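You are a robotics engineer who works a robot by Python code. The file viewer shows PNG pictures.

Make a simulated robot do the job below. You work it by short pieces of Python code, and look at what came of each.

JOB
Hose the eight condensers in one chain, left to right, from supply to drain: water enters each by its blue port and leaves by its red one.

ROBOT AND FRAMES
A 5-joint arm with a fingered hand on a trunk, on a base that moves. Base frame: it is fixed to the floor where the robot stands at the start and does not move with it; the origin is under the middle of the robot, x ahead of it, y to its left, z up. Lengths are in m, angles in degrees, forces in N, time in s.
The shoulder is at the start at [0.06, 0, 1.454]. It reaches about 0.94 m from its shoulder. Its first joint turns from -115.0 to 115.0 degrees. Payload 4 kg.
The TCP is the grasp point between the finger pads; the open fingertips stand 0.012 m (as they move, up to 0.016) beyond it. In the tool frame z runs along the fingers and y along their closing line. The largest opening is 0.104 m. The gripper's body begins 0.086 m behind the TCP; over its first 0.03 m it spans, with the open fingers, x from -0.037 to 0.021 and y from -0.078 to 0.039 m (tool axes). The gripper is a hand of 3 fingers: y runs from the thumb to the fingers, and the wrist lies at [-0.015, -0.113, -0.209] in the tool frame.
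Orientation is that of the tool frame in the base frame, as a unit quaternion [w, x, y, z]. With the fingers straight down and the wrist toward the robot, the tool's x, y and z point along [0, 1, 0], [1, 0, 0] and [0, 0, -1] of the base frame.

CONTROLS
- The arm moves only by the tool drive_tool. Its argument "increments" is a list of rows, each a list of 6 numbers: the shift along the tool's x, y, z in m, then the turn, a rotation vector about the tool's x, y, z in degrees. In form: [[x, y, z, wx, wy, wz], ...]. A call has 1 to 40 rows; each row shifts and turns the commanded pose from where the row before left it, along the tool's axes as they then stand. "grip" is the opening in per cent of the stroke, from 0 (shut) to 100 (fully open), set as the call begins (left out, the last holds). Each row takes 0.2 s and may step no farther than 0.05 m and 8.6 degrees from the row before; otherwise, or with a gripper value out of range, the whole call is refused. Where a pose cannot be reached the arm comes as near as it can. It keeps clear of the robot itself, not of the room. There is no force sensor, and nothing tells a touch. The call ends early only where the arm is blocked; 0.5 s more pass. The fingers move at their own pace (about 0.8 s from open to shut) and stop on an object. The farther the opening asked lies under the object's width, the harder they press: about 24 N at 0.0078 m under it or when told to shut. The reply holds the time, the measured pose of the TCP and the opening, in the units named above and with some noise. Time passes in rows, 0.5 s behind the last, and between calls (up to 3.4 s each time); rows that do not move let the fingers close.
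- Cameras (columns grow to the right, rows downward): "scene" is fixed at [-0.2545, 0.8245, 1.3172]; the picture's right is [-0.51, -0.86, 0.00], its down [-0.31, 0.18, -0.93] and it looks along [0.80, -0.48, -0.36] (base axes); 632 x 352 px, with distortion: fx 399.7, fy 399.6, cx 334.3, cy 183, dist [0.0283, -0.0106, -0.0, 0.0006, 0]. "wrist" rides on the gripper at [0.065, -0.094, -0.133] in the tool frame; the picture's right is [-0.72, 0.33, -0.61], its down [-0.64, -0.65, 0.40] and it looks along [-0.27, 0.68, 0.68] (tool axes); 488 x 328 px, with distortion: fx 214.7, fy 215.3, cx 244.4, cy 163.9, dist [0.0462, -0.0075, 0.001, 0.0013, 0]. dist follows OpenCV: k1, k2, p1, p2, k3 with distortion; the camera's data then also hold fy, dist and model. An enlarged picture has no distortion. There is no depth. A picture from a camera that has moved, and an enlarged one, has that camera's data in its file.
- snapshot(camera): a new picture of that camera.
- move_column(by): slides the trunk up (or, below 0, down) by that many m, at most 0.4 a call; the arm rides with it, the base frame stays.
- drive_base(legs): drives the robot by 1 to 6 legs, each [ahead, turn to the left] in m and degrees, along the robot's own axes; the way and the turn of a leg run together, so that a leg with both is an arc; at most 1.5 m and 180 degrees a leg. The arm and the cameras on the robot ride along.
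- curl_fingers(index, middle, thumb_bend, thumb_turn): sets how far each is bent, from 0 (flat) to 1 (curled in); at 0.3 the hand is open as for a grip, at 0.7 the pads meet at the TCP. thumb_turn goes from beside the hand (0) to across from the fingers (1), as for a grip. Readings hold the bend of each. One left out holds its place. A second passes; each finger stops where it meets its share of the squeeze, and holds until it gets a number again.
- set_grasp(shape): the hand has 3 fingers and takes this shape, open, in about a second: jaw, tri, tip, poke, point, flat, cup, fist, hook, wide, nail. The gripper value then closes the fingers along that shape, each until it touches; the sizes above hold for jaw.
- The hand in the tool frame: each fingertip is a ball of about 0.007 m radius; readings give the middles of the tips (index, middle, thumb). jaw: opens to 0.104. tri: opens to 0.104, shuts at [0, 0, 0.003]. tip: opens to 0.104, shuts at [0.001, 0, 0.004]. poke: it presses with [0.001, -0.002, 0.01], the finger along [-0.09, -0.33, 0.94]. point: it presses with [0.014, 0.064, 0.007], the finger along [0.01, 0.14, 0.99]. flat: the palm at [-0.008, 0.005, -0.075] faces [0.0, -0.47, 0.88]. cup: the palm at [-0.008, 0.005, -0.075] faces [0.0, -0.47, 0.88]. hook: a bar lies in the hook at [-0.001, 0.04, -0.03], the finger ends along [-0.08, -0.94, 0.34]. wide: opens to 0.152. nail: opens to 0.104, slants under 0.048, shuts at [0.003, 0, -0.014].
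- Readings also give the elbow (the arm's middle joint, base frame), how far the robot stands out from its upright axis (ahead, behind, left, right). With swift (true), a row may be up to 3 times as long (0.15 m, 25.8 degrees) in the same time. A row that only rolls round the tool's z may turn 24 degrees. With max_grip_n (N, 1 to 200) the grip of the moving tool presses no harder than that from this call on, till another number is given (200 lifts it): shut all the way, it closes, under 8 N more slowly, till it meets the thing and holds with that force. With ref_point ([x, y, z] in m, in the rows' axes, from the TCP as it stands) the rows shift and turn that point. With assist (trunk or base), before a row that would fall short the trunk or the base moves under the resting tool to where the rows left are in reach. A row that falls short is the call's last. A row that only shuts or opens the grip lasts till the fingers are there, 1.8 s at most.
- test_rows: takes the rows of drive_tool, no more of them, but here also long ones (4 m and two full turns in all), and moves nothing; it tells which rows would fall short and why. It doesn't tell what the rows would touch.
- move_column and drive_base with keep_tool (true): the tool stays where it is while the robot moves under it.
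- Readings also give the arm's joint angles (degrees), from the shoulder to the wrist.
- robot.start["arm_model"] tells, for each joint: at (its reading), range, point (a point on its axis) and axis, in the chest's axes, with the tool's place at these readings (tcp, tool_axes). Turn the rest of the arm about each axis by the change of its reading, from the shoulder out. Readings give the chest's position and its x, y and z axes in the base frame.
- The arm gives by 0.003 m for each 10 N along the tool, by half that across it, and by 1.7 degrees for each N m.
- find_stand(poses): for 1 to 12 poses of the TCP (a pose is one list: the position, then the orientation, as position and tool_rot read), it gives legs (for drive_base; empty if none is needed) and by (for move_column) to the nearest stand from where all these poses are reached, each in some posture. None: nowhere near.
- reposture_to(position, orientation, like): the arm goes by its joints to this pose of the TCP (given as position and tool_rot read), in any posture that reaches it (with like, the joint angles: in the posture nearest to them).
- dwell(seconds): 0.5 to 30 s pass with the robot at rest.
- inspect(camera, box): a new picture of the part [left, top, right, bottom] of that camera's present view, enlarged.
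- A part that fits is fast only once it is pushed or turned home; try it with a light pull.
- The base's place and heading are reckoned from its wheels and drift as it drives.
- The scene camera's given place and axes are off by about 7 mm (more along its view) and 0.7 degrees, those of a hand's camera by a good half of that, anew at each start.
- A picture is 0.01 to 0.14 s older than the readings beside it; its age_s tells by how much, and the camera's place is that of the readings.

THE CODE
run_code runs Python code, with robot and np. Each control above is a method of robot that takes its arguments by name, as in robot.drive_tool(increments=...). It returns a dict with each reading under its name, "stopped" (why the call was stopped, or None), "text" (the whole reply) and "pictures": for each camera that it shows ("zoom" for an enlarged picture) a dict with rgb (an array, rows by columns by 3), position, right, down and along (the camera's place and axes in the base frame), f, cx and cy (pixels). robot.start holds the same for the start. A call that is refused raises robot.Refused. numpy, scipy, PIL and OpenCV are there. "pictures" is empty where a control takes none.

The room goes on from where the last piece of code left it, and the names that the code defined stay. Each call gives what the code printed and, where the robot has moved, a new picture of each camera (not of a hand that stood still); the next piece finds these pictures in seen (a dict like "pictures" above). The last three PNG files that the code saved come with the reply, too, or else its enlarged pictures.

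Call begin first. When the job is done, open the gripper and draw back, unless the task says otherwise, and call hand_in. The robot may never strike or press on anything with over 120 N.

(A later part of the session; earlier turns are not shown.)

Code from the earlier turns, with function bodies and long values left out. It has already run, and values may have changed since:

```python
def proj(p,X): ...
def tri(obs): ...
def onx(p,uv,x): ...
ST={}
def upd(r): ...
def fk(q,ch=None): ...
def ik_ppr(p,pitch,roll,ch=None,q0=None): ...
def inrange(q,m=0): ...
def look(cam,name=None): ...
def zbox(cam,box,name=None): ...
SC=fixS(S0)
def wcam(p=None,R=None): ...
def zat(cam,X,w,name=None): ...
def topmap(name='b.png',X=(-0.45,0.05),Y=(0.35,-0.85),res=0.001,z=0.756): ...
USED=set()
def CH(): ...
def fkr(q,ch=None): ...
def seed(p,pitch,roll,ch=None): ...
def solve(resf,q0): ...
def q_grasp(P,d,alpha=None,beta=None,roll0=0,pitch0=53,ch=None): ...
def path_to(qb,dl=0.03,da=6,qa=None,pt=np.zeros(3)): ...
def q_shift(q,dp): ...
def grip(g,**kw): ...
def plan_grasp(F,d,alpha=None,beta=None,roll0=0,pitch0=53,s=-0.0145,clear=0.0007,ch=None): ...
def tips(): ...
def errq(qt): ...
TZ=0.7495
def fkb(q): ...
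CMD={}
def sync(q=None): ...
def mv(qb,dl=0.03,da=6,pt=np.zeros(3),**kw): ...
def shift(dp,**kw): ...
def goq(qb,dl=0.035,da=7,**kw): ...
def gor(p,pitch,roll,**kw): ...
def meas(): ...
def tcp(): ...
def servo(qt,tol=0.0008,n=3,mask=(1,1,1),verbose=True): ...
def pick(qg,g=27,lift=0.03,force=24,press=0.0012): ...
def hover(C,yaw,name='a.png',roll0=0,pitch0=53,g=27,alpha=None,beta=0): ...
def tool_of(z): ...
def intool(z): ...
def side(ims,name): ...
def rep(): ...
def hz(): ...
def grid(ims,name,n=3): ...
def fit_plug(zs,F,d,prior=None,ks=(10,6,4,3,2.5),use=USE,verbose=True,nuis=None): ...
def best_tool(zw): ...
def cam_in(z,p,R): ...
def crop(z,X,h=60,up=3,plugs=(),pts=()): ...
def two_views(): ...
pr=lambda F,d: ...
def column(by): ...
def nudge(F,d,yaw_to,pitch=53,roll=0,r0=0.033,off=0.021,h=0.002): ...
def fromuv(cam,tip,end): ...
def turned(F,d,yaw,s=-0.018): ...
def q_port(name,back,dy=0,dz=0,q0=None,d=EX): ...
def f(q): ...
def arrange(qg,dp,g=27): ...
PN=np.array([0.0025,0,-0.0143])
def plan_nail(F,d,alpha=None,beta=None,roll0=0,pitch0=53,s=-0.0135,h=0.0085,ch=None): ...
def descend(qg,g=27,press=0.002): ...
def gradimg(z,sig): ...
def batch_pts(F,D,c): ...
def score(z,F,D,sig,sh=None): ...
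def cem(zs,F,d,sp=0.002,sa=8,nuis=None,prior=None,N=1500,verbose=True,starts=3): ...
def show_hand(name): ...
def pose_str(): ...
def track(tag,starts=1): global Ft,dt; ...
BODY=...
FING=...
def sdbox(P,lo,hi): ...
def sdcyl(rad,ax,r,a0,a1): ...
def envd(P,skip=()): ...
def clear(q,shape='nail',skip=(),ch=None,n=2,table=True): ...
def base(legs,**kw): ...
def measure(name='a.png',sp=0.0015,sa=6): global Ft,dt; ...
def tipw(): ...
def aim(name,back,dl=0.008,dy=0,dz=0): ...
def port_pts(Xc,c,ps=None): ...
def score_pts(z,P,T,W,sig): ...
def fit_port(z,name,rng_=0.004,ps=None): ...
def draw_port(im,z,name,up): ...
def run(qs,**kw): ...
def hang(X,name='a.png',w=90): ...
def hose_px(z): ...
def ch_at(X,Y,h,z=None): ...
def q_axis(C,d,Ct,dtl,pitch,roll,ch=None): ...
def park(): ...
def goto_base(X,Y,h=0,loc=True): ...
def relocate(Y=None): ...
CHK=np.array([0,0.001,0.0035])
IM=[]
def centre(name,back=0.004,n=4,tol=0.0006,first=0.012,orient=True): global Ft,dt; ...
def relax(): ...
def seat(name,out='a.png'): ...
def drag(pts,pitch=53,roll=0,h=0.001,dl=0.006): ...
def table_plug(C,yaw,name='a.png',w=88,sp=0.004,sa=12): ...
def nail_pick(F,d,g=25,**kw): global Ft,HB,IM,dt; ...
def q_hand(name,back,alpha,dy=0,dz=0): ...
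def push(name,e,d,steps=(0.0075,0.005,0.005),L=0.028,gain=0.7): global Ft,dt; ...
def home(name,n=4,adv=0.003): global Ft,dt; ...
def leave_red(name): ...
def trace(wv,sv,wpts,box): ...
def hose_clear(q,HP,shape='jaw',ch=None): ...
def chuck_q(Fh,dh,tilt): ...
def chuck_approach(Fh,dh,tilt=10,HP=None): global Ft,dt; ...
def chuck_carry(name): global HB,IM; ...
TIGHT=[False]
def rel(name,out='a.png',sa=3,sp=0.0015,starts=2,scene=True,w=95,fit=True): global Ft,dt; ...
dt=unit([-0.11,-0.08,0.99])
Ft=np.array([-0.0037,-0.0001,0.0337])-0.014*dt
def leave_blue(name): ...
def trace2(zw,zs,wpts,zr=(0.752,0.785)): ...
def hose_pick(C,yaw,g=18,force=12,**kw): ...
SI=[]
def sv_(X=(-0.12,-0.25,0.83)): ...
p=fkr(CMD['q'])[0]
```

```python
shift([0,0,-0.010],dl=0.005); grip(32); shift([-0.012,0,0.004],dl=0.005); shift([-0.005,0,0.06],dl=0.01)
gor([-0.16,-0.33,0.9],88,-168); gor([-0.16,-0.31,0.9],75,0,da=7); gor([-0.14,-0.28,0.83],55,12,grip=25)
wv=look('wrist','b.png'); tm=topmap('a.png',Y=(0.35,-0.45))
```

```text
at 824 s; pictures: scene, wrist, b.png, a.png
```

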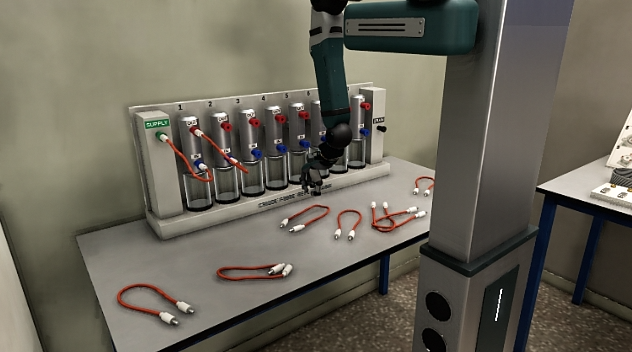

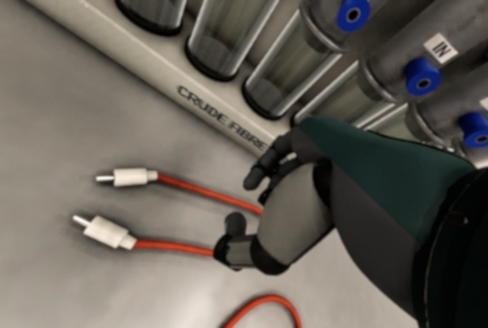

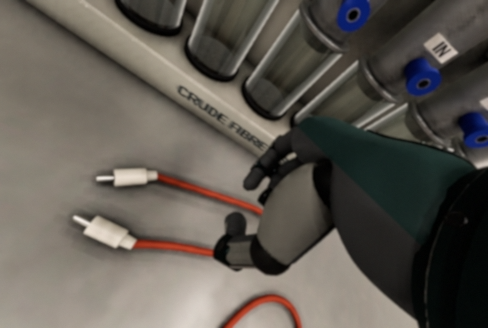

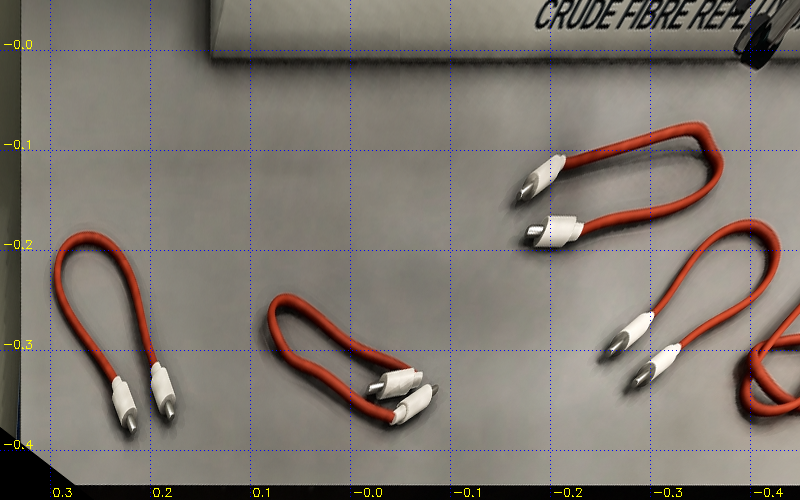

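```python
C,yw=fromuv(wcam(),(73,218),(134,244)); F,d,z=table_plug(C,yw,'c.png')
def to_red(name,via=None):
    global IM
    shift([0,-0.01,0.10],dl=0.008); track('up')
    if via is not None: gor(*via,dl=0.01,da=3)
    q1=q_hand(name,0.10,0,dy=-0.10); qs=path_to(q1,dl=0.009,da=3,qa=CMD['q']); print(len(qs),min(clear(x)[0] for x in qs)); run(qs); upd(robot.dwell(seconds=1)); track('carried',starts=2)
    assert ST['gap']>0.005
    q2=q_hand(name,0.04,-8,dy=-0.025); mv(q2,dl=0.007,da=2); q3=q_hand(name,0.02,-10,dz=-0.003); mv(q3,dl=0.005,da=2); upd(robot.dwell(seconds=4)); track('there',starts=2)
    print('final clear',clear(q_hand(name,-0.014,-10),n=3)); grid([i[:,100:460] for i in IM[-4:]],'b.png',4)
nail_pick(F,d,beta=0,s=-0.0165)
to_red('R2'); TIGHT[0]=False
e,d=centre('R2',orient=False,tol=0.0007,n=5)
```

```text
plug centre [-0.1819 -0.2029  0.7571] yaw 88.8 score 40
{'err': 0.0, 'alpha': 13.1, 'beta': -0.0, 'sgn': 1, 'ok': True} [(128, 'base', 26), (166, 'c3', 26)]
at grasp err [-1.   0.6 -1.4] tips z [0.0063 0.0365 0.0076]
picked C [  5.7  -0.1 -13. ] tip [32.6 -0.6 -6.9] d [ 0.975 -0.019  0.221] sc 33 gap 0.0099
up C [  6.1   0.  -12.2] tip [33.1 -1.  -6.9] d [ 0.981 -0.036  0.19 ] sc 30 gap 0.0092
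32 (106, 'R4', 10)
carried C [  6.5   0.4 -12.2] tip [33.6  0.5 -7.7] d [0.986 0.004 0.165] sc 31 gap 0.0092
there C [  6.5  -0.2 -12.8] tip [33.8 -1.2 -9.2] d [ 0.991 -0.033  0.132] sc 34 gap 0.0091
final clear [(8, 'R2', 20), (20, 'c3', 10), (21, 'R3', 26)]
tip-port [-12.6  -1.2  -0.8] yaw 10.5 pitch -15.2 | shift [ 0.3  0.3 -0.1] sc 12/54 | hand tip [33.9 -1.4 -9.5] d [ 0.99 -0.02  0.16] gap 0.0091 | X -47.6 lag [-2.9  0.6  1. ]
tip-port [-3.2  0.3  0.8] yaw 10.1 pitch -14.1 | shift [ 0.2 -0.4 -0. ] sc 17/52 | hand tip [ 34.1  -1.9 -10.2] d [ 0.99 -0.03  0.14] gap 0.0091 | X -38.5 lag [-3.1  1.5  0.6]
tip-port [-4.2 -0.6  0.4] yaw 10.1 pitch -14.6 | shift [ 0.2 -0.3 -0. ] sc 16/52 | hand tip [34.  -1.6 -9.8] d [ 0.99 -0.02  0.15] gap 0.0091 | X -39.3 lag [-2.9  0.6  1.2]
tip-port [-3.8 -0.3 -1. ] yaw 10.1 pitch -14.6 | shift [ 0.4 -0.6 -0.1] sc 16/52 | hand tip [34.  -1.6 -9.9] d [ 0.99 -0.02  0.15] gap 0.0091 | X -39.0 lag [-3.   1.2  0.2]
tip-port [-4.8  0.3  0.7] yaw 10.1 pitch -14.0 | shift [ 0.7 -0.2 -0.2] sc 20/54 | hand tip [33.8 -1.3 -9.4] d [ 0.99 -0.03  0.14] gap 0.0091 | X -39.7 lag [-3.3  0.9  1.6]
at 862 s; pictures: scene, wrist, c.png, b.png, a.png
```

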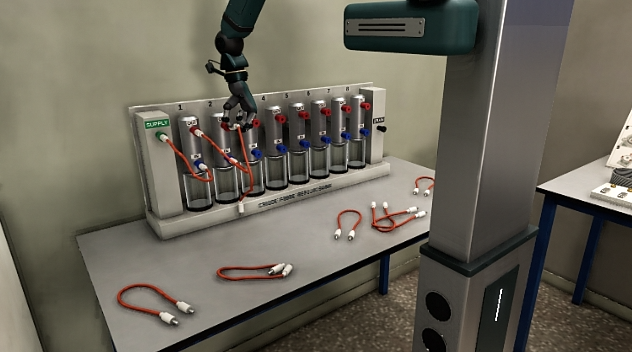

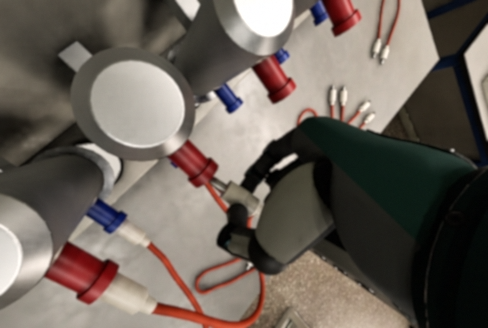

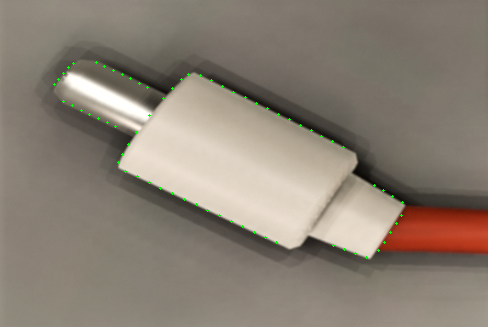

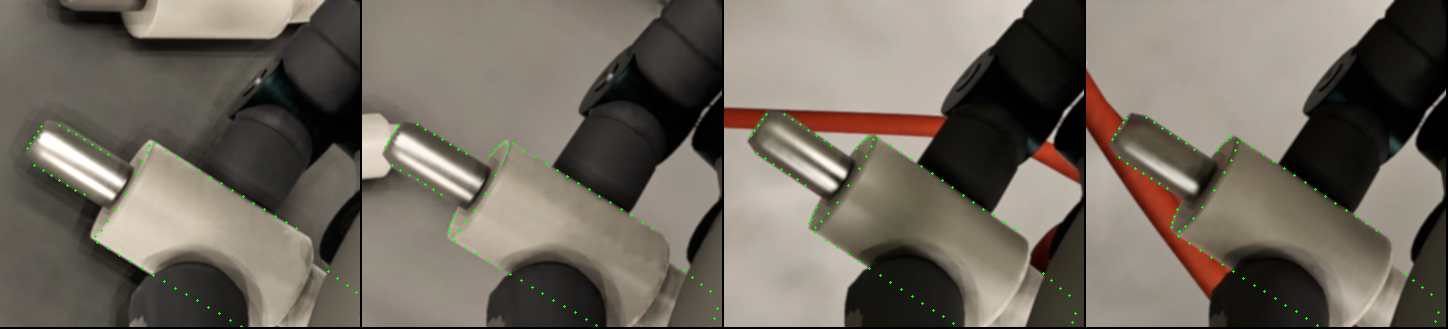

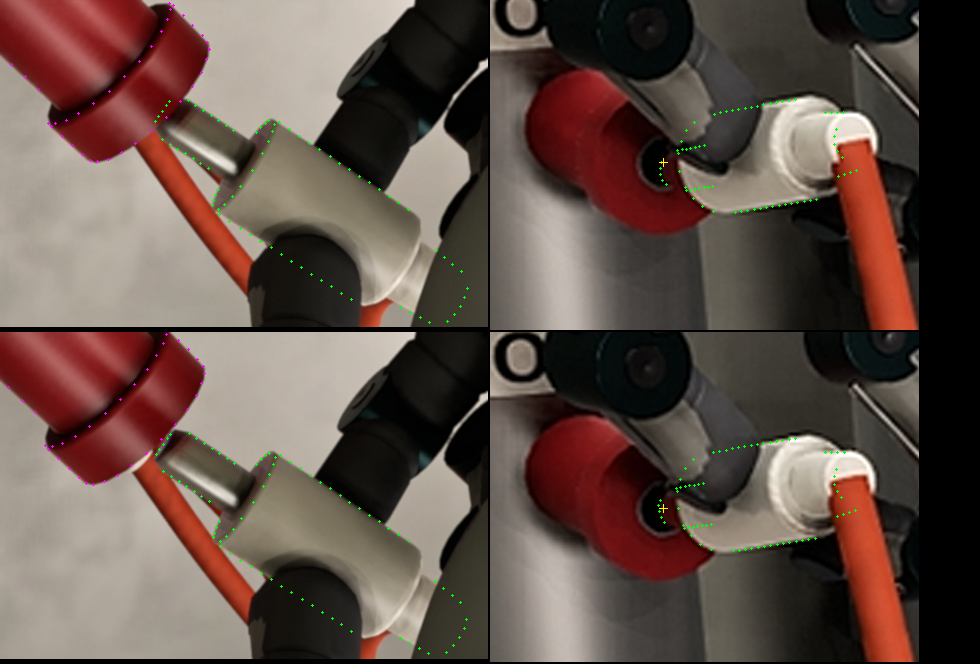

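```python
shift([-0.008,0,0]); q=q_port('R2',0.012,q0=CMD['q']); mv(q,dl=0.004,da=2,pt=Ft+dt*0.014); upd(robot.dwell(seconds=1))
e,d=centre('R2',first=0,orient=False,tol=0.0007,n=5)
if np.hypot(e[1],e[2])<0.0009:
    e,d=push('R2',e,d,steps=(0.0075,0.004,0.005))
    if push.ok: e,d=home('R2',n=5)
```

```text
tip-port [-14.5   0.4   1.5] yaw 0.2 pitch -1.2 | shift [0.5 0.8 0. ] sc 10/53 | hand tip [34.  -1.4 -9.5] d [ 0.99 -0.02  0.16] gap 0.0091 | X -46.9 lag [-3.5  0.3  1.4]
tip-port [-3.1 -0.5 -0.6] yaw -0.3 pitch -1.6 | shift [ 0.3 -0.2 -0. ] sc 19/53 | hand tip [33.9 -1.2 -9.3] d [ 0.99 -0.01  0.16] gap 0.0091 | X -35.4 lag [-2.3  0.4  1.1]
tip-port [-4.8 -0.5  0.1] yaw -0.3 pitch -1.6 | shift [ 0.6 -0.3 -0.1] sc 16/57 | hand tip [34.  -1.4 -9.6] d [ 0.99 -0.01  0.16] gap 0.0091 | X -37.1 lag [-3.   0.3  1.2]
tip-port [ 2.7  0.1 -0.5] yaw -0.8 pitch -1.5 | shift [ 0.7  0.3 -0. ] sc 20/50 | hand tip [33.7 -1.2 -9.7] d [ 0.99 -0.01  0.15] gap 0.0091 | X -29.4 lag [-3.3 -0.2  0.4]
tip-port [ 4.5 -0.  -0.3] yaw -2.0 pitch -2.2 | shift [ 1.1 -0.3 -0.1] sc 21/51 | hand tip [32.7 -0.7 -9.8] d [0.99 0.01 0.16] gap 0.0091 | X -26.4 lag [-3.3  0.1  1.8]
tip-port [ 7.9 -0.3 -0.7] yaw -0.5 pitch -1.1 | shift [ 0.1 -0.5 -0. ] sc 21/44 | hand tip [32.  -1.5 -9.5] d [ 0.99 -0.02  0.16] gap 0.0084 | X -22.3 lag [-3.1 -0.1  1.4]
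tip-port [ 8.8 -0.4 -1.1] yaw 1.1 pitch -2.3 | shift [-0.4  0.2  0.1] sc 19/44 | hand tip [31.1 -1.5 -8.4] d [ 0.98 -0.03  0.19] gap 0.0083 | X -20.7 lag [-5.2  0.   1.2]
tip-port [ 9.5 -0.5 -1.2] yaw 0.7 pitch -2.3 | shift [ 0.5 -0.8 -0.1] sc 21/45 | hand tip [30.8 -2.  -8.8] d [ 0.98 -0.04  0.19] gap 0.0083 | X -19.6 lag [-6.3 -0.6  0.4]
tip-port [12.8 -1.4 -1.2] yaw -2.1 pitch -2.3 | shift [ 0.3 -0.6 -0. ] sc 21/36 | hand tip [30.7 -0.8 -9.7] d [0.99 0.   0.16] gap 0.0082 | X -16.0 lag [-5.9  0.2  0.5]
tip-port [13.  -1.3 -1. ] yaw -1.6 pitch -1.6 | shift [ 1.  -0.2 -0.1] sc 21/37 | hand tip [ 29.8  -1.2 -10.4] d [ 0.99 -0.02  0.16] gap 0.0083 | X -14.9 lag [-8.8 -0.3  0.2]
at 880 s; pictures: scene, wrist, a.png
```

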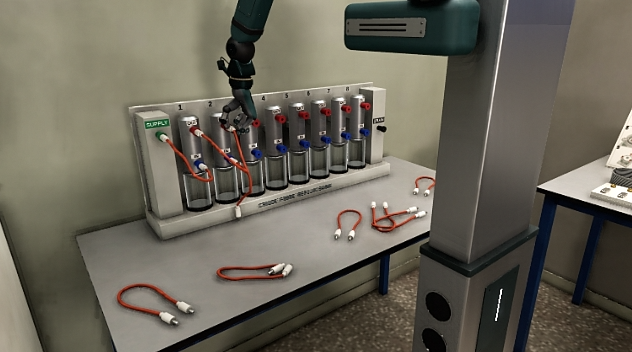

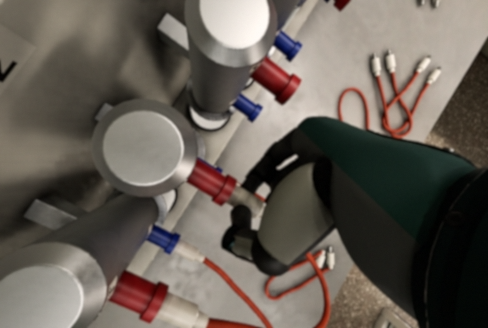

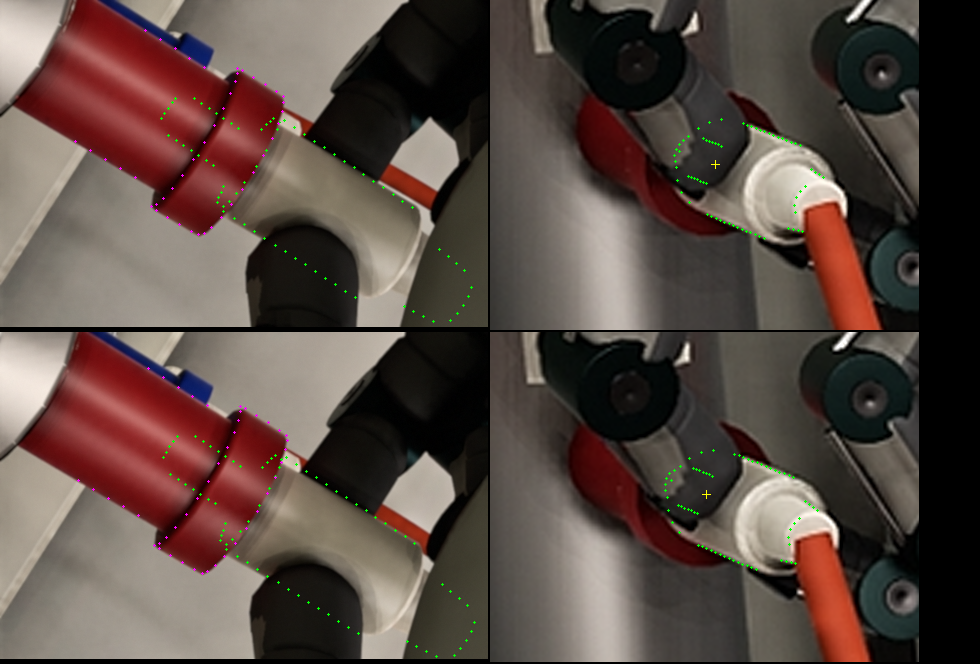

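```python
leave_red('R2')
print(USED, tcp())
```

```text
R2 face gap mm [ 0.3 -0.2 -0. ] [1.    0.008 0.019] sc 22 58
{'R1', 'S', 'R2', 'B2', 'B1'} (array([-0.1018, -0.1628,  1.091 ]), array([[-0.0028,  0.9839, -0.1785],
       [ 0.9868,  0.0316,  0.1585],
       [ 0.1616, -0.1756, -0.9711]]))
at 889 s; pictures: scene, wrist, b.png
```

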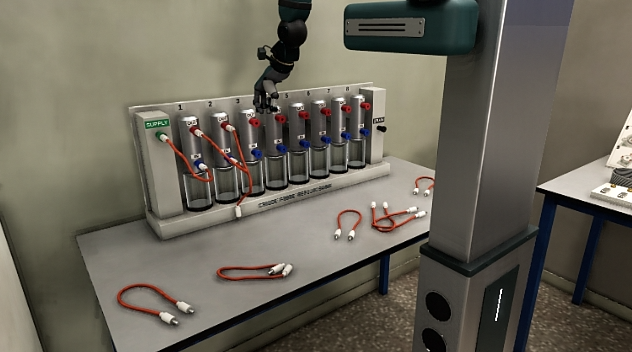

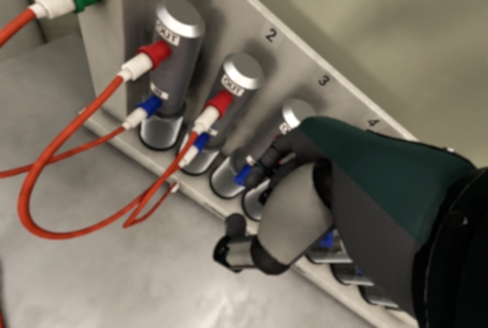

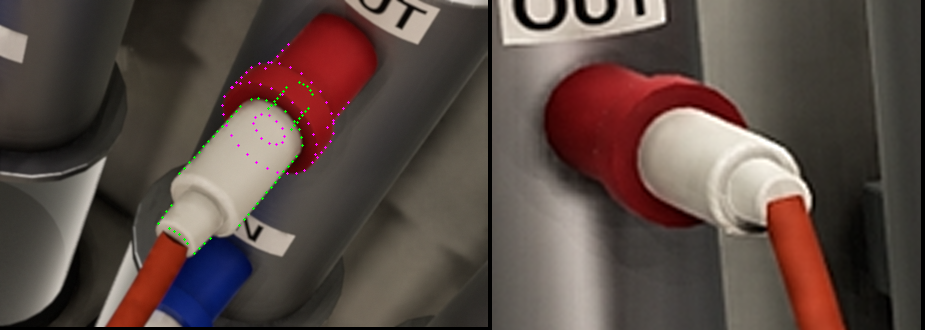

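```python
import inspect as _i
sv=look('scene'); wv=look('wrist')
X0=np.array([-0.09,-0.11,0.83])
a=zat('scene',np.array([-0.1,-0.11,0.9]),0.32,'a.png')
b=zat('wrist',np.array([-0.1,-0.11,0.86]),0.25,'b.png')
```

```text
at 889 s; pictures: a.png, b.png
```

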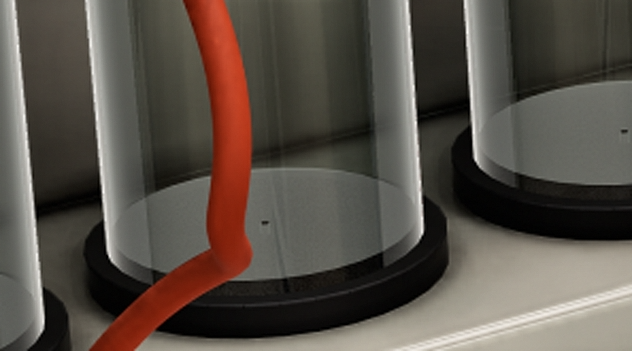

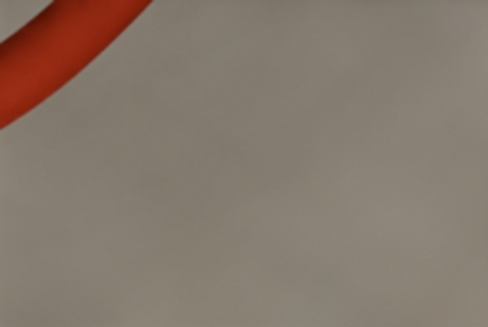

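```python
a=zbox('scene',[170,110,310,230],'a.png')
b=zbox('wrist',[60,90,260,260],'b.png')
```

```text
at 889 s; pictures: a.png, b.png
```

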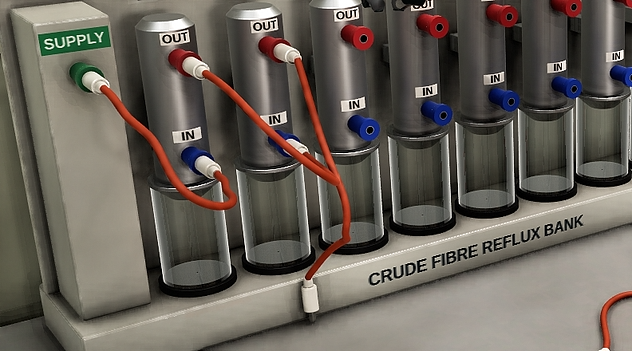

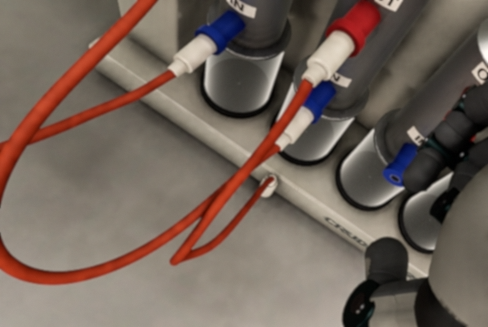

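```python
X,e=tri([(a,(310,297)),(b,(270,186))]); print(X,e)
```

```text
[-0.0061 -0.0972  0.777 ] [0.0008147563462796603, 0.0008147563462795848]
at 889 s; pictures: none, as the robot has not moved
```

```python
HP=trace(b,a,[(305,88),(280,130),(250,168),(225,200),(200,232),(176,260),(200,252),(230,225),(255,198),(272,180)],(280,50,365,290)); print(HP.round(3))
HQ=trace(b,a,[(275,150),(240,180),(190,215),(130,255),(70,277),(20,270),(3,220),(20,150),(80,75),(140,15)],(190,60,360,200)); print(HQ.round(3))
Fh,dh=hang(X,'a.png')
```

```text
[[-0.039 -0.093  1.042]
 [-0.043 -0.091  0.985]
 [-0.07  -0.09   0.967]
 [-0.083 -0.085  0.913]
 [-0.112 -0.086  0.914]
 [-0.135 -0.085  0.907]
 [-0.121 -0.094  0.898]
 [-0.094 -0.099  0.903]
 [-0.065 -0.101  0.901]
 [-0.042 -0.102  0.895]]
[[-0.05  -0.095  0.969]
 [-0.08  -0.09   0.963]
 [-0.115 -0.08   0.96 ]
 [-0.152 -0.07   0.963]
 [-0.175 -0.057  0.974]
 [-0.182 -0.044  0.997]
 [-0.17  -0.036  1.033]
 [-0.143 -0.012  1.018]
 [-0.092  0.012  0.995]
 [-0.063 -0.006  1.042]]
score 51.7 shift [1.2 0. ]
centre [-0.0091 -0.0961  0.7773] d [-0.0405 -0.0044 -0.9992]
at 889 s; pictures: a.png
```

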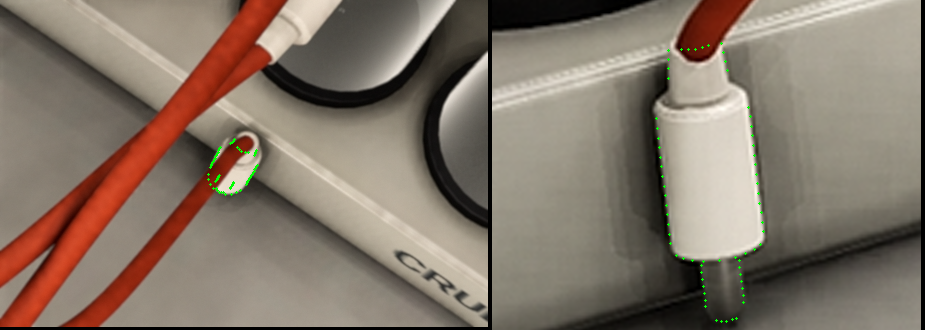

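```python
print(tri([(a,(347,238)),(b,(176,260))]))
print(tri([(a,(310,277)),(b,(272,180))]))
print(tri([(a,(297,58)),(b,(309,82))]))
for X_ in [(-0.1,-0.095,0.85),(-0.05,-0.097,0.82)]: print(proj(a,np.array(X_)),proj(b,np.array(X_)))
print(SC['position'],b['position'])
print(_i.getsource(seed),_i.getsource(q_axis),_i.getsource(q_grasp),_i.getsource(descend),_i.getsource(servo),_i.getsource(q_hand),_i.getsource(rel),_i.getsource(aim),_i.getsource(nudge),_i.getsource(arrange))
print(BODY,FING,PN,CHK)
```

```text
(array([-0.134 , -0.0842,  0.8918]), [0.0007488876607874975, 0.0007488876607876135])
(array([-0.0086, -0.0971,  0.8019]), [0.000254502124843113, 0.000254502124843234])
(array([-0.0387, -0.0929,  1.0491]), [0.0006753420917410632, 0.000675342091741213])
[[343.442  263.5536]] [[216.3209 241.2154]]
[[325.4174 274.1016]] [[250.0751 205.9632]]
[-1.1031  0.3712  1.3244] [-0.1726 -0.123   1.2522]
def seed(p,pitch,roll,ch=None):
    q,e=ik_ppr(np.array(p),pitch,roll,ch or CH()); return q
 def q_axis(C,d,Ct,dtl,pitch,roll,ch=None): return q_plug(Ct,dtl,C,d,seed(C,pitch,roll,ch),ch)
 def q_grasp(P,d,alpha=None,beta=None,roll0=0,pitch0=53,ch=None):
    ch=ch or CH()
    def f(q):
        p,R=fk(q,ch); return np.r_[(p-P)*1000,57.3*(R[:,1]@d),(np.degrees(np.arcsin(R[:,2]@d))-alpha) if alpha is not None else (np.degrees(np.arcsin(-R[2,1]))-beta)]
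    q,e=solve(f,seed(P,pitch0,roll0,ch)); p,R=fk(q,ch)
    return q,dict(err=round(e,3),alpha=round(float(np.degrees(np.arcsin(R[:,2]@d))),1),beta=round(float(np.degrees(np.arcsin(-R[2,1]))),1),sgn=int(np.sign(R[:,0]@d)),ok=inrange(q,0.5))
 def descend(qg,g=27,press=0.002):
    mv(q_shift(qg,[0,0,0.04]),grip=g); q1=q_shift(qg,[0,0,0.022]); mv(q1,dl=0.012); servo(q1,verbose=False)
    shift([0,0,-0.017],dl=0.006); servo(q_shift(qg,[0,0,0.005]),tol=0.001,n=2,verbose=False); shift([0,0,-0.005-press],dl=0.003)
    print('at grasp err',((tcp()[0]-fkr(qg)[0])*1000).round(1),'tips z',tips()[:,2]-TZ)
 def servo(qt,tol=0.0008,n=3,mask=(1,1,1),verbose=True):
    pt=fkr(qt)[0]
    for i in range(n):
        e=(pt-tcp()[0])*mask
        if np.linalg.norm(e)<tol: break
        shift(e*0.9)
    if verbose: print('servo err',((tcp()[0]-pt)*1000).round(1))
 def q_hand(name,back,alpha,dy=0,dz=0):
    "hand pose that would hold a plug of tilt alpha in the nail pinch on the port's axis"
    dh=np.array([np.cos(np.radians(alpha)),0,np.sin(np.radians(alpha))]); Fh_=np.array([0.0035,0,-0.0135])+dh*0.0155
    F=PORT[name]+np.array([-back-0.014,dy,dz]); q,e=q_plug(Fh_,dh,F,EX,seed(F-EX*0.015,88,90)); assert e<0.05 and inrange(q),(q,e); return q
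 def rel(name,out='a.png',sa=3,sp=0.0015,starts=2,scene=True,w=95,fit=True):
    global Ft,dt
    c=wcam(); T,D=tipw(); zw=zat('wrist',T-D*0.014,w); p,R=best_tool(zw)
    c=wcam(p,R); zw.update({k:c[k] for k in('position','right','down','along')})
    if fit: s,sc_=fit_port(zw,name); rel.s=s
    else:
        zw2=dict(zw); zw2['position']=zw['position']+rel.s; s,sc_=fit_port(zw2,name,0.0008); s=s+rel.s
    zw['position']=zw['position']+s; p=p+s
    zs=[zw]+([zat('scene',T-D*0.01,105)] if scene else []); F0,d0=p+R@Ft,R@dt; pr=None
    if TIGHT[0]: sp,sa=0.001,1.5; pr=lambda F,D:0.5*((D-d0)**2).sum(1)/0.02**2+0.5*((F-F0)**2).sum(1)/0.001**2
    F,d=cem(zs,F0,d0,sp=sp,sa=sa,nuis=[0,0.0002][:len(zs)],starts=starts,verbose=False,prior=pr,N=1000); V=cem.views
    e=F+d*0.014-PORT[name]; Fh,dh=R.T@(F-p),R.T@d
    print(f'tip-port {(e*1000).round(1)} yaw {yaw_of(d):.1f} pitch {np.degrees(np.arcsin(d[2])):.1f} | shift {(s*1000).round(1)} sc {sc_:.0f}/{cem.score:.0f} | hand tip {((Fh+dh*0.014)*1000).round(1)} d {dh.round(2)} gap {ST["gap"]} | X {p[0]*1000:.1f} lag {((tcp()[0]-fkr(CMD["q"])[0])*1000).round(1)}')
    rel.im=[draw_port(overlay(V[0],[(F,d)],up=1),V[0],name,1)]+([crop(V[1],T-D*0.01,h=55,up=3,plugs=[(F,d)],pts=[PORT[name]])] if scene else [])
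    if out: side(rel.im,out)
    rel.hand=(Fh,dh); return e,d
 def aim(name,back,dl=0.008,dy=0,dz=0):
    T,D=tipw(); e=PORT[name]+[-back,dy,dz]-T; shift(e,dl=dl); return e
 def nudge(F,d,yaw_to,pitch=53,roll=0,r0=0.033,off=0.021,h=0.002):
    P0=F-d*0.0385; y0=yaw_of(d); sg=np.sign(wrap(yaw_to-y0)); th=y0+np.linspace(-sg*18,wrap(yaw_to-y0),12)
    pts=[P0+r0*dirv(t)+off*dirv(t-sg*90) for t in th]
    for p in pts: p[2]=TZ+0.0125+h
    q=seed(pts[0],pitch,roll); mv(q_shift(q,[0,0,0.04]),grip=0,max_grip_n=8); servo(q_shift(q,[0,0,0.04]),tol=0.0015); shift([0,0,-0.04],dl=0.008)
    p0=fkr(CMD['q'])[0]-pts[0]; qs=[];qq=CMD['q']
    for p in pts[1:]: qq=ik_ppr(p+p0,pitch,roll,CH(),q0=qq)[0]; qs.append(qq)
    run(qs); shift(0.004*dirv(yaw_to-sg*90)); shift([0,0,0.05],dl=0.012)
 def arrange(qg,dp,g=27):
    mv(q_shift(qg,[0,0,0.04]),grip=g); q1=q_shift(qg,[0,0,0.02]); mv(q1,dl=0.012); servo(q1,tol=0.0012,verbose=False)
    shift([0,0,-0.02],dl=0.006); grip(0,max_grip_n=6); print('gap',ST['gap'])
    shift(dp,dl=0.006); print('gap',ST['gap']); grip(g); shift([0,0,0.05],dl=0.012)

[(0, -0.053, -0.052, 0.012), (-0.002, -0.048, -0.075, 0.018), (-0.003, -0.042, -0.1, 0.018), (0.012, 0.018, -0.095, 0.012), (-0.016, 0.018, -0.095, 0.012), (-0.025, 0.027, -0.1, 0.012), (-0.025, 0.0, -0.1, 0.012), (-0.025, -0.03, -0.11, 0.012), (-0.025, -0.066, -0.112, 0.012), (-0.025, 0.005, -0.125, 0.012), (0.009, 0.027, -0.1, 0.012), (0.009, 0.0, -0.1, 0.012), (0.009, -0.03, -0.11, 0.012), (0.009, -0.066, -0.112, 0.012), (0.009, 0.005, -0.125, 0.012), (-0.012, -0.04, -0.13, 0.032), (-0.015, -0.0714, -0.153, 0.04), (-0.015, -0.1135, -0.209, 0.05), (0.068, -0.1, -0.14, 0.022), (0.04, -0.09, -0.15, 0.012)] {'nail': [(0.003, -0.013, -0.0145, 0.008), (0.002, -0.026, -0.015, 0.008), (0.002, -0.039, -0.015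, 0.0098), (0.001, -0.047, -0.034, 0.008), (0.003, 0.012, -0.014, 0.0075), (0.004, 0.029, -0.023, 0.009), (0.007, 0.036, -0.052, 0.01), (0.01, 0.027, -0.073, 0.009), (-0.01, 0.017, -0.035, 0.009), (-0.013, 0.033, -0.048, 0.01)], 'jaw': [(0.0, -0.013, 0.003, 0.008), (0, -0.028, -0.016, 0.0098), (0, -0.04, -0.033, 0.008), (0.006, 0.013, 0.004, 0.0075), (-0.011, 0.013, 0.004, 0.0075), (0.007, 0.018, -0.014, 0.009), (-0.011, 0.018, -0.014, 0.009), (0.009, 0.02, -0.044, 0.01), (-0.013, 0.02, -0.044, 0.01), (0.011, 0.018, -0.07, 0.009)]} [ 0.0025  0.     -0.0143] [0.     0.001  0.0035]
at 889 s; pictures: none, as the robot has not moved
```

```python
print(ST['cp'],CMD['q'].round(1))
for pitch,roll in [(25,-100),(30,-100),(35,-105),(40,-110)]:
    for P in [(-0.125,-0.082,0.892),(-0.19,-0.09,0.895),(-0.05,-0.18,0.89)]:
        q,e=ik_ppr(np.array(P),pitch,roll,CH()); p,R=fk(q); print(pitch,roll,P,round(e,4),q.round(),inrange(q),'y',R[:,1].round(2),'z',R[:,2].round(2),clear(q,'jaw'))
print([ (j['range']) for j in robot.start['arm_model']['joints']] if 'joints' in robot.start['arm_model'] else robot.start['arm_model'])
```

```text
[0.3253 0.2066 1.4697] [-16.1  51.1 118.9 -18.1  20. ]
25 -100 (-0.125, -0.082, 0.892) 0.0 [ -34.  104.   90.  -79. -100.] True y [-0.19  0.91 -0.38] z [ 0.97  0.1  -0.24] [(85, 'pB2', 20), (103, 'pB1', 24)]
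25 -100 (-0.19, -0.09, 0.895) 0.0 [ -38.  105.   98.  -88. -100.] True y [-0.25  0.89 -0.38] z [ 0.96  0.17 -0.24] [(127, 'table', 23), (144, 'pB2', 20)]
25 -100 (-0.05, -0.18, 0.89) 0.0 [ -20.  104.   85.  -74. -100.] True y [ 0.04  0.92 -0.38] z [ 0.96 -0.14 -0.24] [(54, 'B3', 24), (63, 'c3', 24)]
30 -100 (-0.125, -0.082, 0.892) 0.0 [ -34.  100.   93.  -73. -100.] True y [-0.21  0.88 -0.42] z [ 0.95  0.08 -0.31] [(84, 'pB2', 20), (103, 'pB1', 24)]
30 -100 (-0.19, -0.09, 0.895) 0.0 [ -38.  102.  100.  -82. -100.] True y [-0.28  0.86 -0.42] z [ 0.94  0.15 -0.31] [(126, 'table', 23), (143, 'pB2', 20)]
30 -100 (-0.05, -0.18, 0.89) 0.0 [ -20.  100.   88.  -68. -100.] True y [ 0.01  0.91 -0.42] z [ 0.94 -0.15 -0.31] [(54, 'B3', 24), (62, 'c3', 24)]
35 -105 (-0.125, -0.082, 0.892) 0.0 [ -34.   98.   94.  -67. -105.] True y [-0.26  0.82 -0.51] z [ 0.94  0.09 -0.33] [(83, 'pB2', 20), (104, 'pB1', 24)]
35 -105 (-0.19, -0.09, 0.895) 0.0 [ -38.   99.  102.  -76. -105.] True y [-0.32  0.8  -0.51] z [ 0.93  0.16 -0.33] [(125, 'table', 23), (142, 'pB2', 20)]
35 -105 (-0.05, -0.18, 0.89) 0.0 [ -20.   98.   90.  -62. -105.] True y [-0.05  0.86 -0.51] z [ 0.93 -0.14 -0.33] [(56, 'B3', 20), (63, 'c3', 24)]
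40 -110 (-0.125, -0.082, 0.892) 0.0 [ -34.   95.   95.  -61. -110.] True y [-0.31  0.74 -0.6 ] z [ 0.93  0.1  -0.36] [(82, 'pB2', 20), (106, 'pB1', 24)]
40 -110 (-0.19, -0.09, 0.895) 0.0 [ -38.   97.  104.  -70. -110.] True y [-0.36  0.72 -0.6 ] z [ 0.92  0.17 -0.36] [(125, 'table', 23), (141, 'pB2', 20)]
40 -110 (-0.05, -0.18, 0.89) 0.0 [ -20.   95.   91.  -56. -110.] True y [-0.12  0.79 -0.6 ] z [ 0.93 -0.13 -0.36] [(54, 'B3', 20), (64, 'c3', 24)]
{'at': [33.93, 68.7, 0.0, 145.55, 0.0, -71.24, 0.37], 'range': [[-112.0, 112.0], [-18.0, 155.0], [0.0, 0.0], [2.0, 147.0], [0.0, 0.0], [-115.0, 115.0], [-172.0, 172.0]], 'point': [[0.06, 0.0, -0.0999], [0.06, 0.0, 0.0001], [0.1387, -0.053, 0.037], [0.3336, -0.1841, 0.0885], [0.3062, -0.1657, -0.0263], [0.1936, -0.0899, -0.2257], [0.2286, -0.1134, -0.2816]], 'axis': [[0.0, 0.0, -1.0], [0.5582, 0.8297, 0.0], [0.0, 0.0, 0.0], [0.5582, 0.8297, 0.0], [0.0, 0.0, 0.0], [0.5582, 0.8297, 0.0], [0.4993, -0.3359, -0.7987]], 'slides': [False, False, False, False, False, False, False], 'tcp': [0.2964, -0.1406, -0.4348], 'tool_axes': [[0.5625, 0.8268, 0.0039], [0.8268, -0.5625, -0.0001], [0.0022, 0.0033, -1.0]]}
at 889 s; pictures: none, as the robot has not moved
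```

```python
gor([-0.15,-0.24,1.07],62,10,dl=0.02)
gor([-0.19,-0.22,0.93],35,-80,dl=0.02,da=8)
upd(robot.set_grasp(shape='jaw')); grip(35)
gor([-0.185,-0.17,0.895],35,-80,dl=0.015)
print(tcp())
wv=look('wrist','a.png')
```

```text
(array([-0.1889, -0.1673,  0.8953]), array([[-0.5812,  0.1105,  0.8062],
       [-0.1223,  0.9676, -0.2208],
       [-0.8045, -0.227 , -0.5489]]))
at 899 s; pictures: scene, wrist, a.png
```

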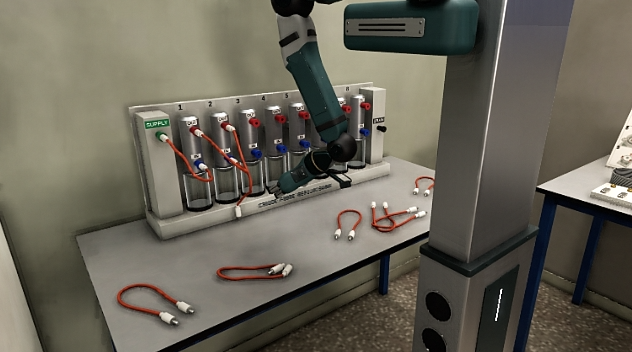

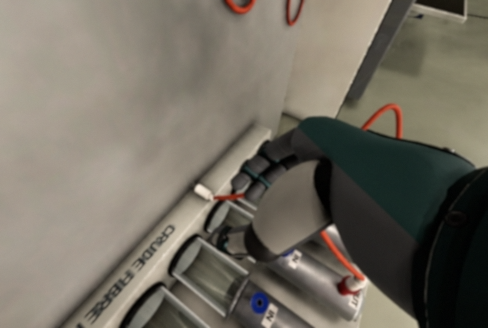

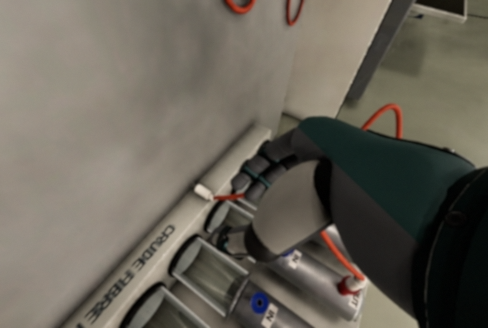

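```python
gor([-0.19,-0.15,0.885],22,-88,dl=0.012,da=4)
gor([-0.175,-0.083,0.885],22,-88,dl=0.012,da=4)
print(tcp())
zs=zat('scene',np.array([-0.13,-0.085,0.9]),130); zw=zat('wrist',np.array([-0.135,-0.085,0.89]),170)
side([zs['rgb'],zw['rgb']],'a.png')
```

```text
(array([-0.179 , -0.0816,  0.8878]), array([[-0.3177, -0.0609,  0.9462],
       [-0.2025,  0.9792, -0.005 ],
       [-0.9263, -0.1932, -0.3235]]))
at 902 s; pictures: scene, wrist, a.png
```

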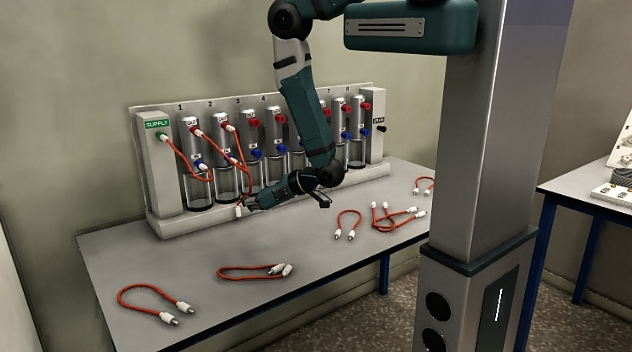

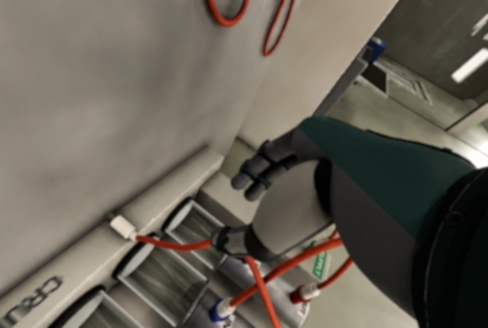

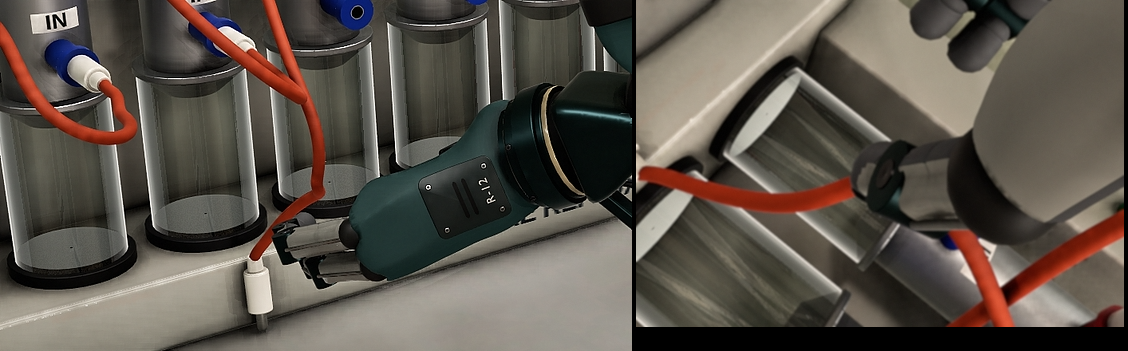

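```python
wv=look('wrist'); sv=zbox('scene',[170,110,310,230])
HP=trace(wv,sv,[(137,238),(155,243),(175,246),(195,246),(210,243),(250,261),(258,280),(266,298),(275,322)],(295,50,365,290)); print(HP.round(3))
print(proj(wv,np.array([[-0.134,-0.084,0.892],[-0.009,-0.097,0.802]])), proj(sv,tcp()[0]),proj(sv,tips()))
print(tri([(wv,(133,236)),(sv,(310,278))]))
```

```text
[[-0.011 -0.094  0.804]
 [-0.039 -0.094  0.832]
 [-0.074 -0.095  0.858]
 [-0.106 -0.095  0.877]
 [-0.122 -0.091  0.888]
 [-0.133 -0.086  0.928]
 [-0.102 -0.08   0.95 ]
 [-0.1   -0.088  0.965]
 [-0.075 -0.09   0.991]]
[[220.9345 235.1316]
 [134.0461 239.215 ]] [[366.1121 256.969 ]] [[344.2082 274.3068]
 [337.0764 257.2967]
 [387.798  244.8647]]
(array([-0.0111, -0.0961,  0.8   ]), [0.0016973984418763631, 0.001697398441876197])
at 902 s; pictures: 1139_zoom.png
```

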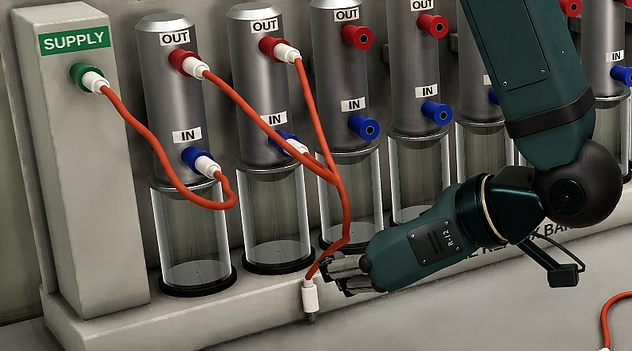

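```python
gor([-0.12,-0.088,0.895],22,-88,dl=0.008,da=4)
grip(16)
IM=[zbox('scene',[190,120,300,230])['rgb']]
for th in (20,40,60):
    t=np.radians(th); P=np.array([-0.039-0.098*np.cos(t)+0.015,-0.093-0.098*np.sin(t),0.897]); gor(P,22,-88,dl=0.006)
    IM.append(zbox('scene',[190,120,300,230])['rgb'])
grid(IM,'a.png',2)
```

```text
at 911 s; pictures: scene, wrist, a.png
```

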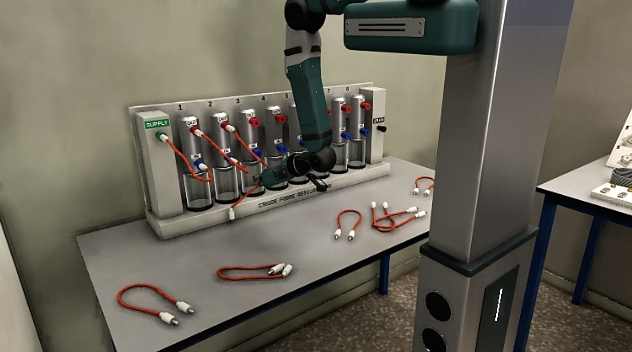

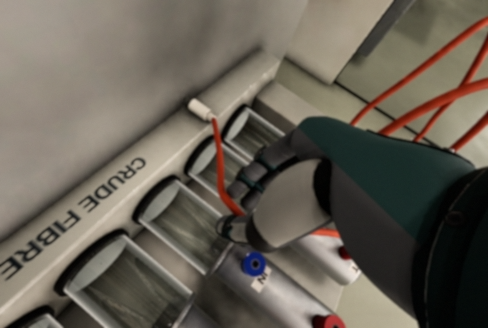

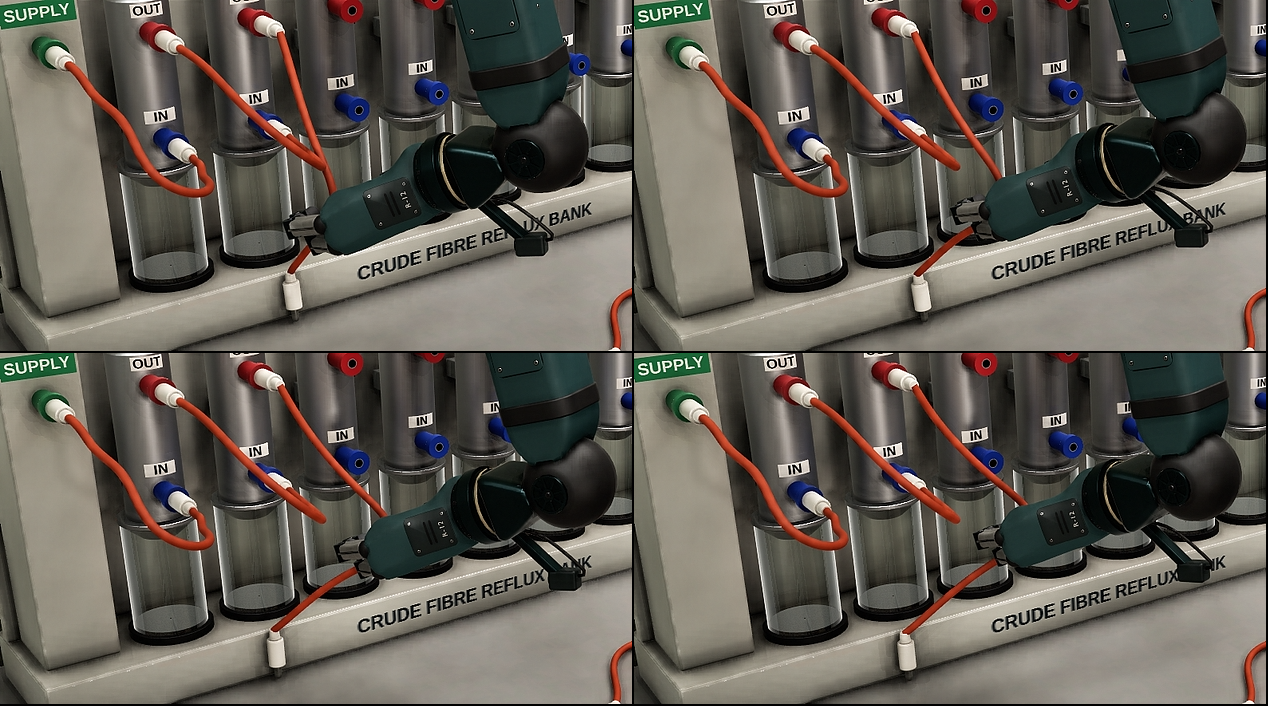

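```python
grip(0,max_grip_n=5); print(ST['gap'])
IM=[]
for P in ([-0.055,-0.188,0.897],[-0.03,-0.19,0.897]):
    gor(P,22,-88,dl=0.005); IM.append(zbox('scene',[190,120,300,230])['rgb'])
grip(30); IM.append(zbox('scene',[190,120,300,230])['rgb'])
gor([-0.11,-0.185,0.91],22,-88,dl=0.012); upd(robot.dwell(seconds=3)); IM.append(zbox('scene',[190,120,300,230])['rgb'])
grid(IM,'a.png',2)
```

```text
0.0002
at 923 s; pictures: scene, wrist, a.png
```

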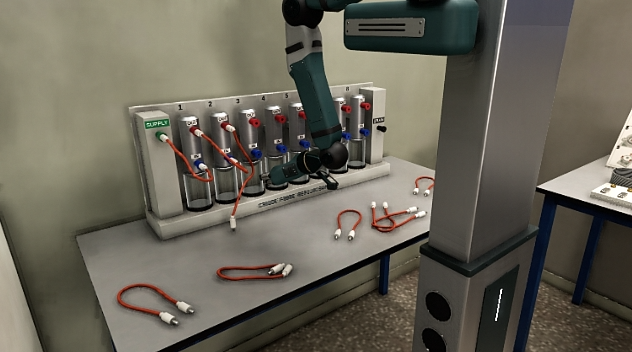

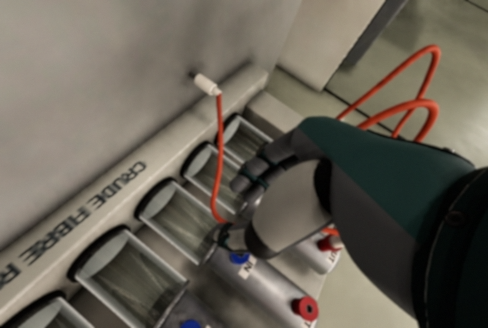

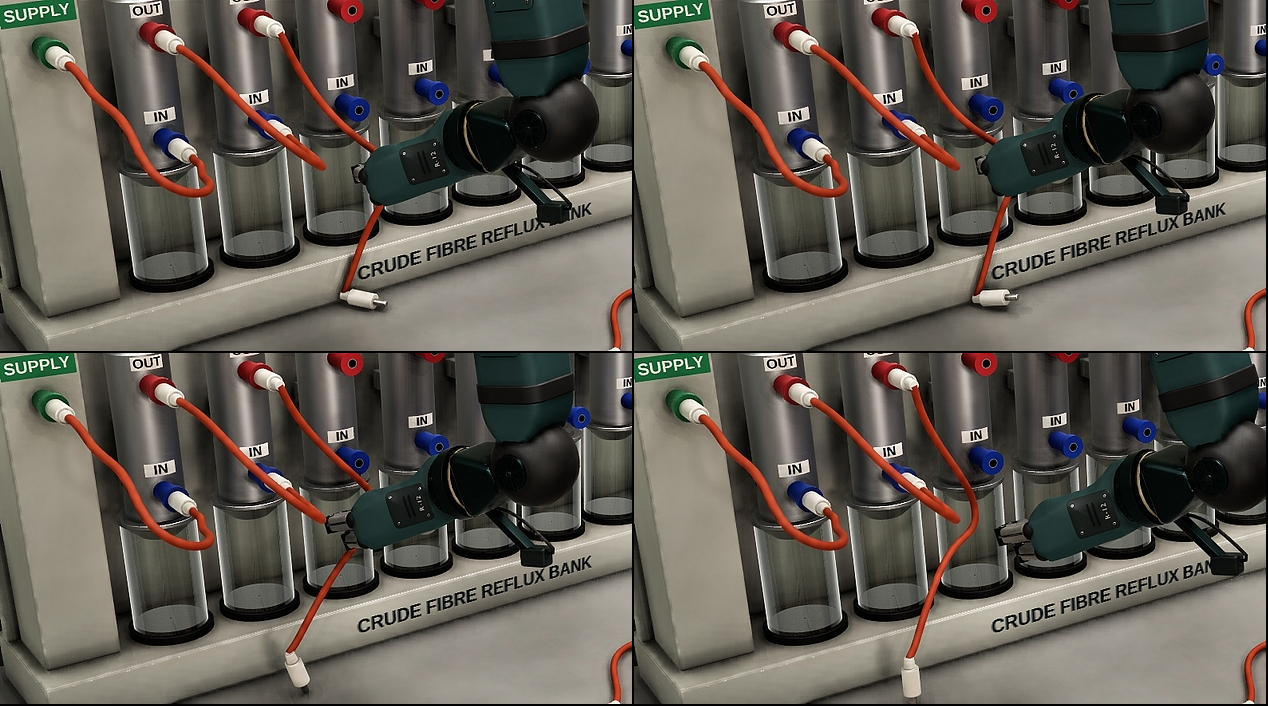

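```python
wv=look('wrist'); sv=zbox('scene',[170,115,310,240],'b.png')
X,e=tri([(look('scene'),(233,225)),(wv,(205,84))]); print(X,e)
Fh,dh=hang(X)
HP=trace(wv,sv,[(220,97),(221,120),(221,150),(217,180),(214,205),(222,221)],(270,50,380,330)); print(HP.round(3))
```

```text
[-0.0663 -0.0495  0.7726] [0.003467131512798655, 0.003467131512798658]
score 69.3 shift [-0.2 -0.8]
centre [-0.066  -0.0506  0.777 ] d [ 0.0117 -0.0009 -0.9999]
[[-0.065 -0.053  0.805]
 [-0.05  -0.073  0.824]
 [-0.028 -0.098  0.848]
 [-0.006 -0.128  0.867]
 [ 0.001 -0.156  0.886]
 [ 0.076 -0.145  0.905]]
at 923 s; pictures: b.png, a.png
```

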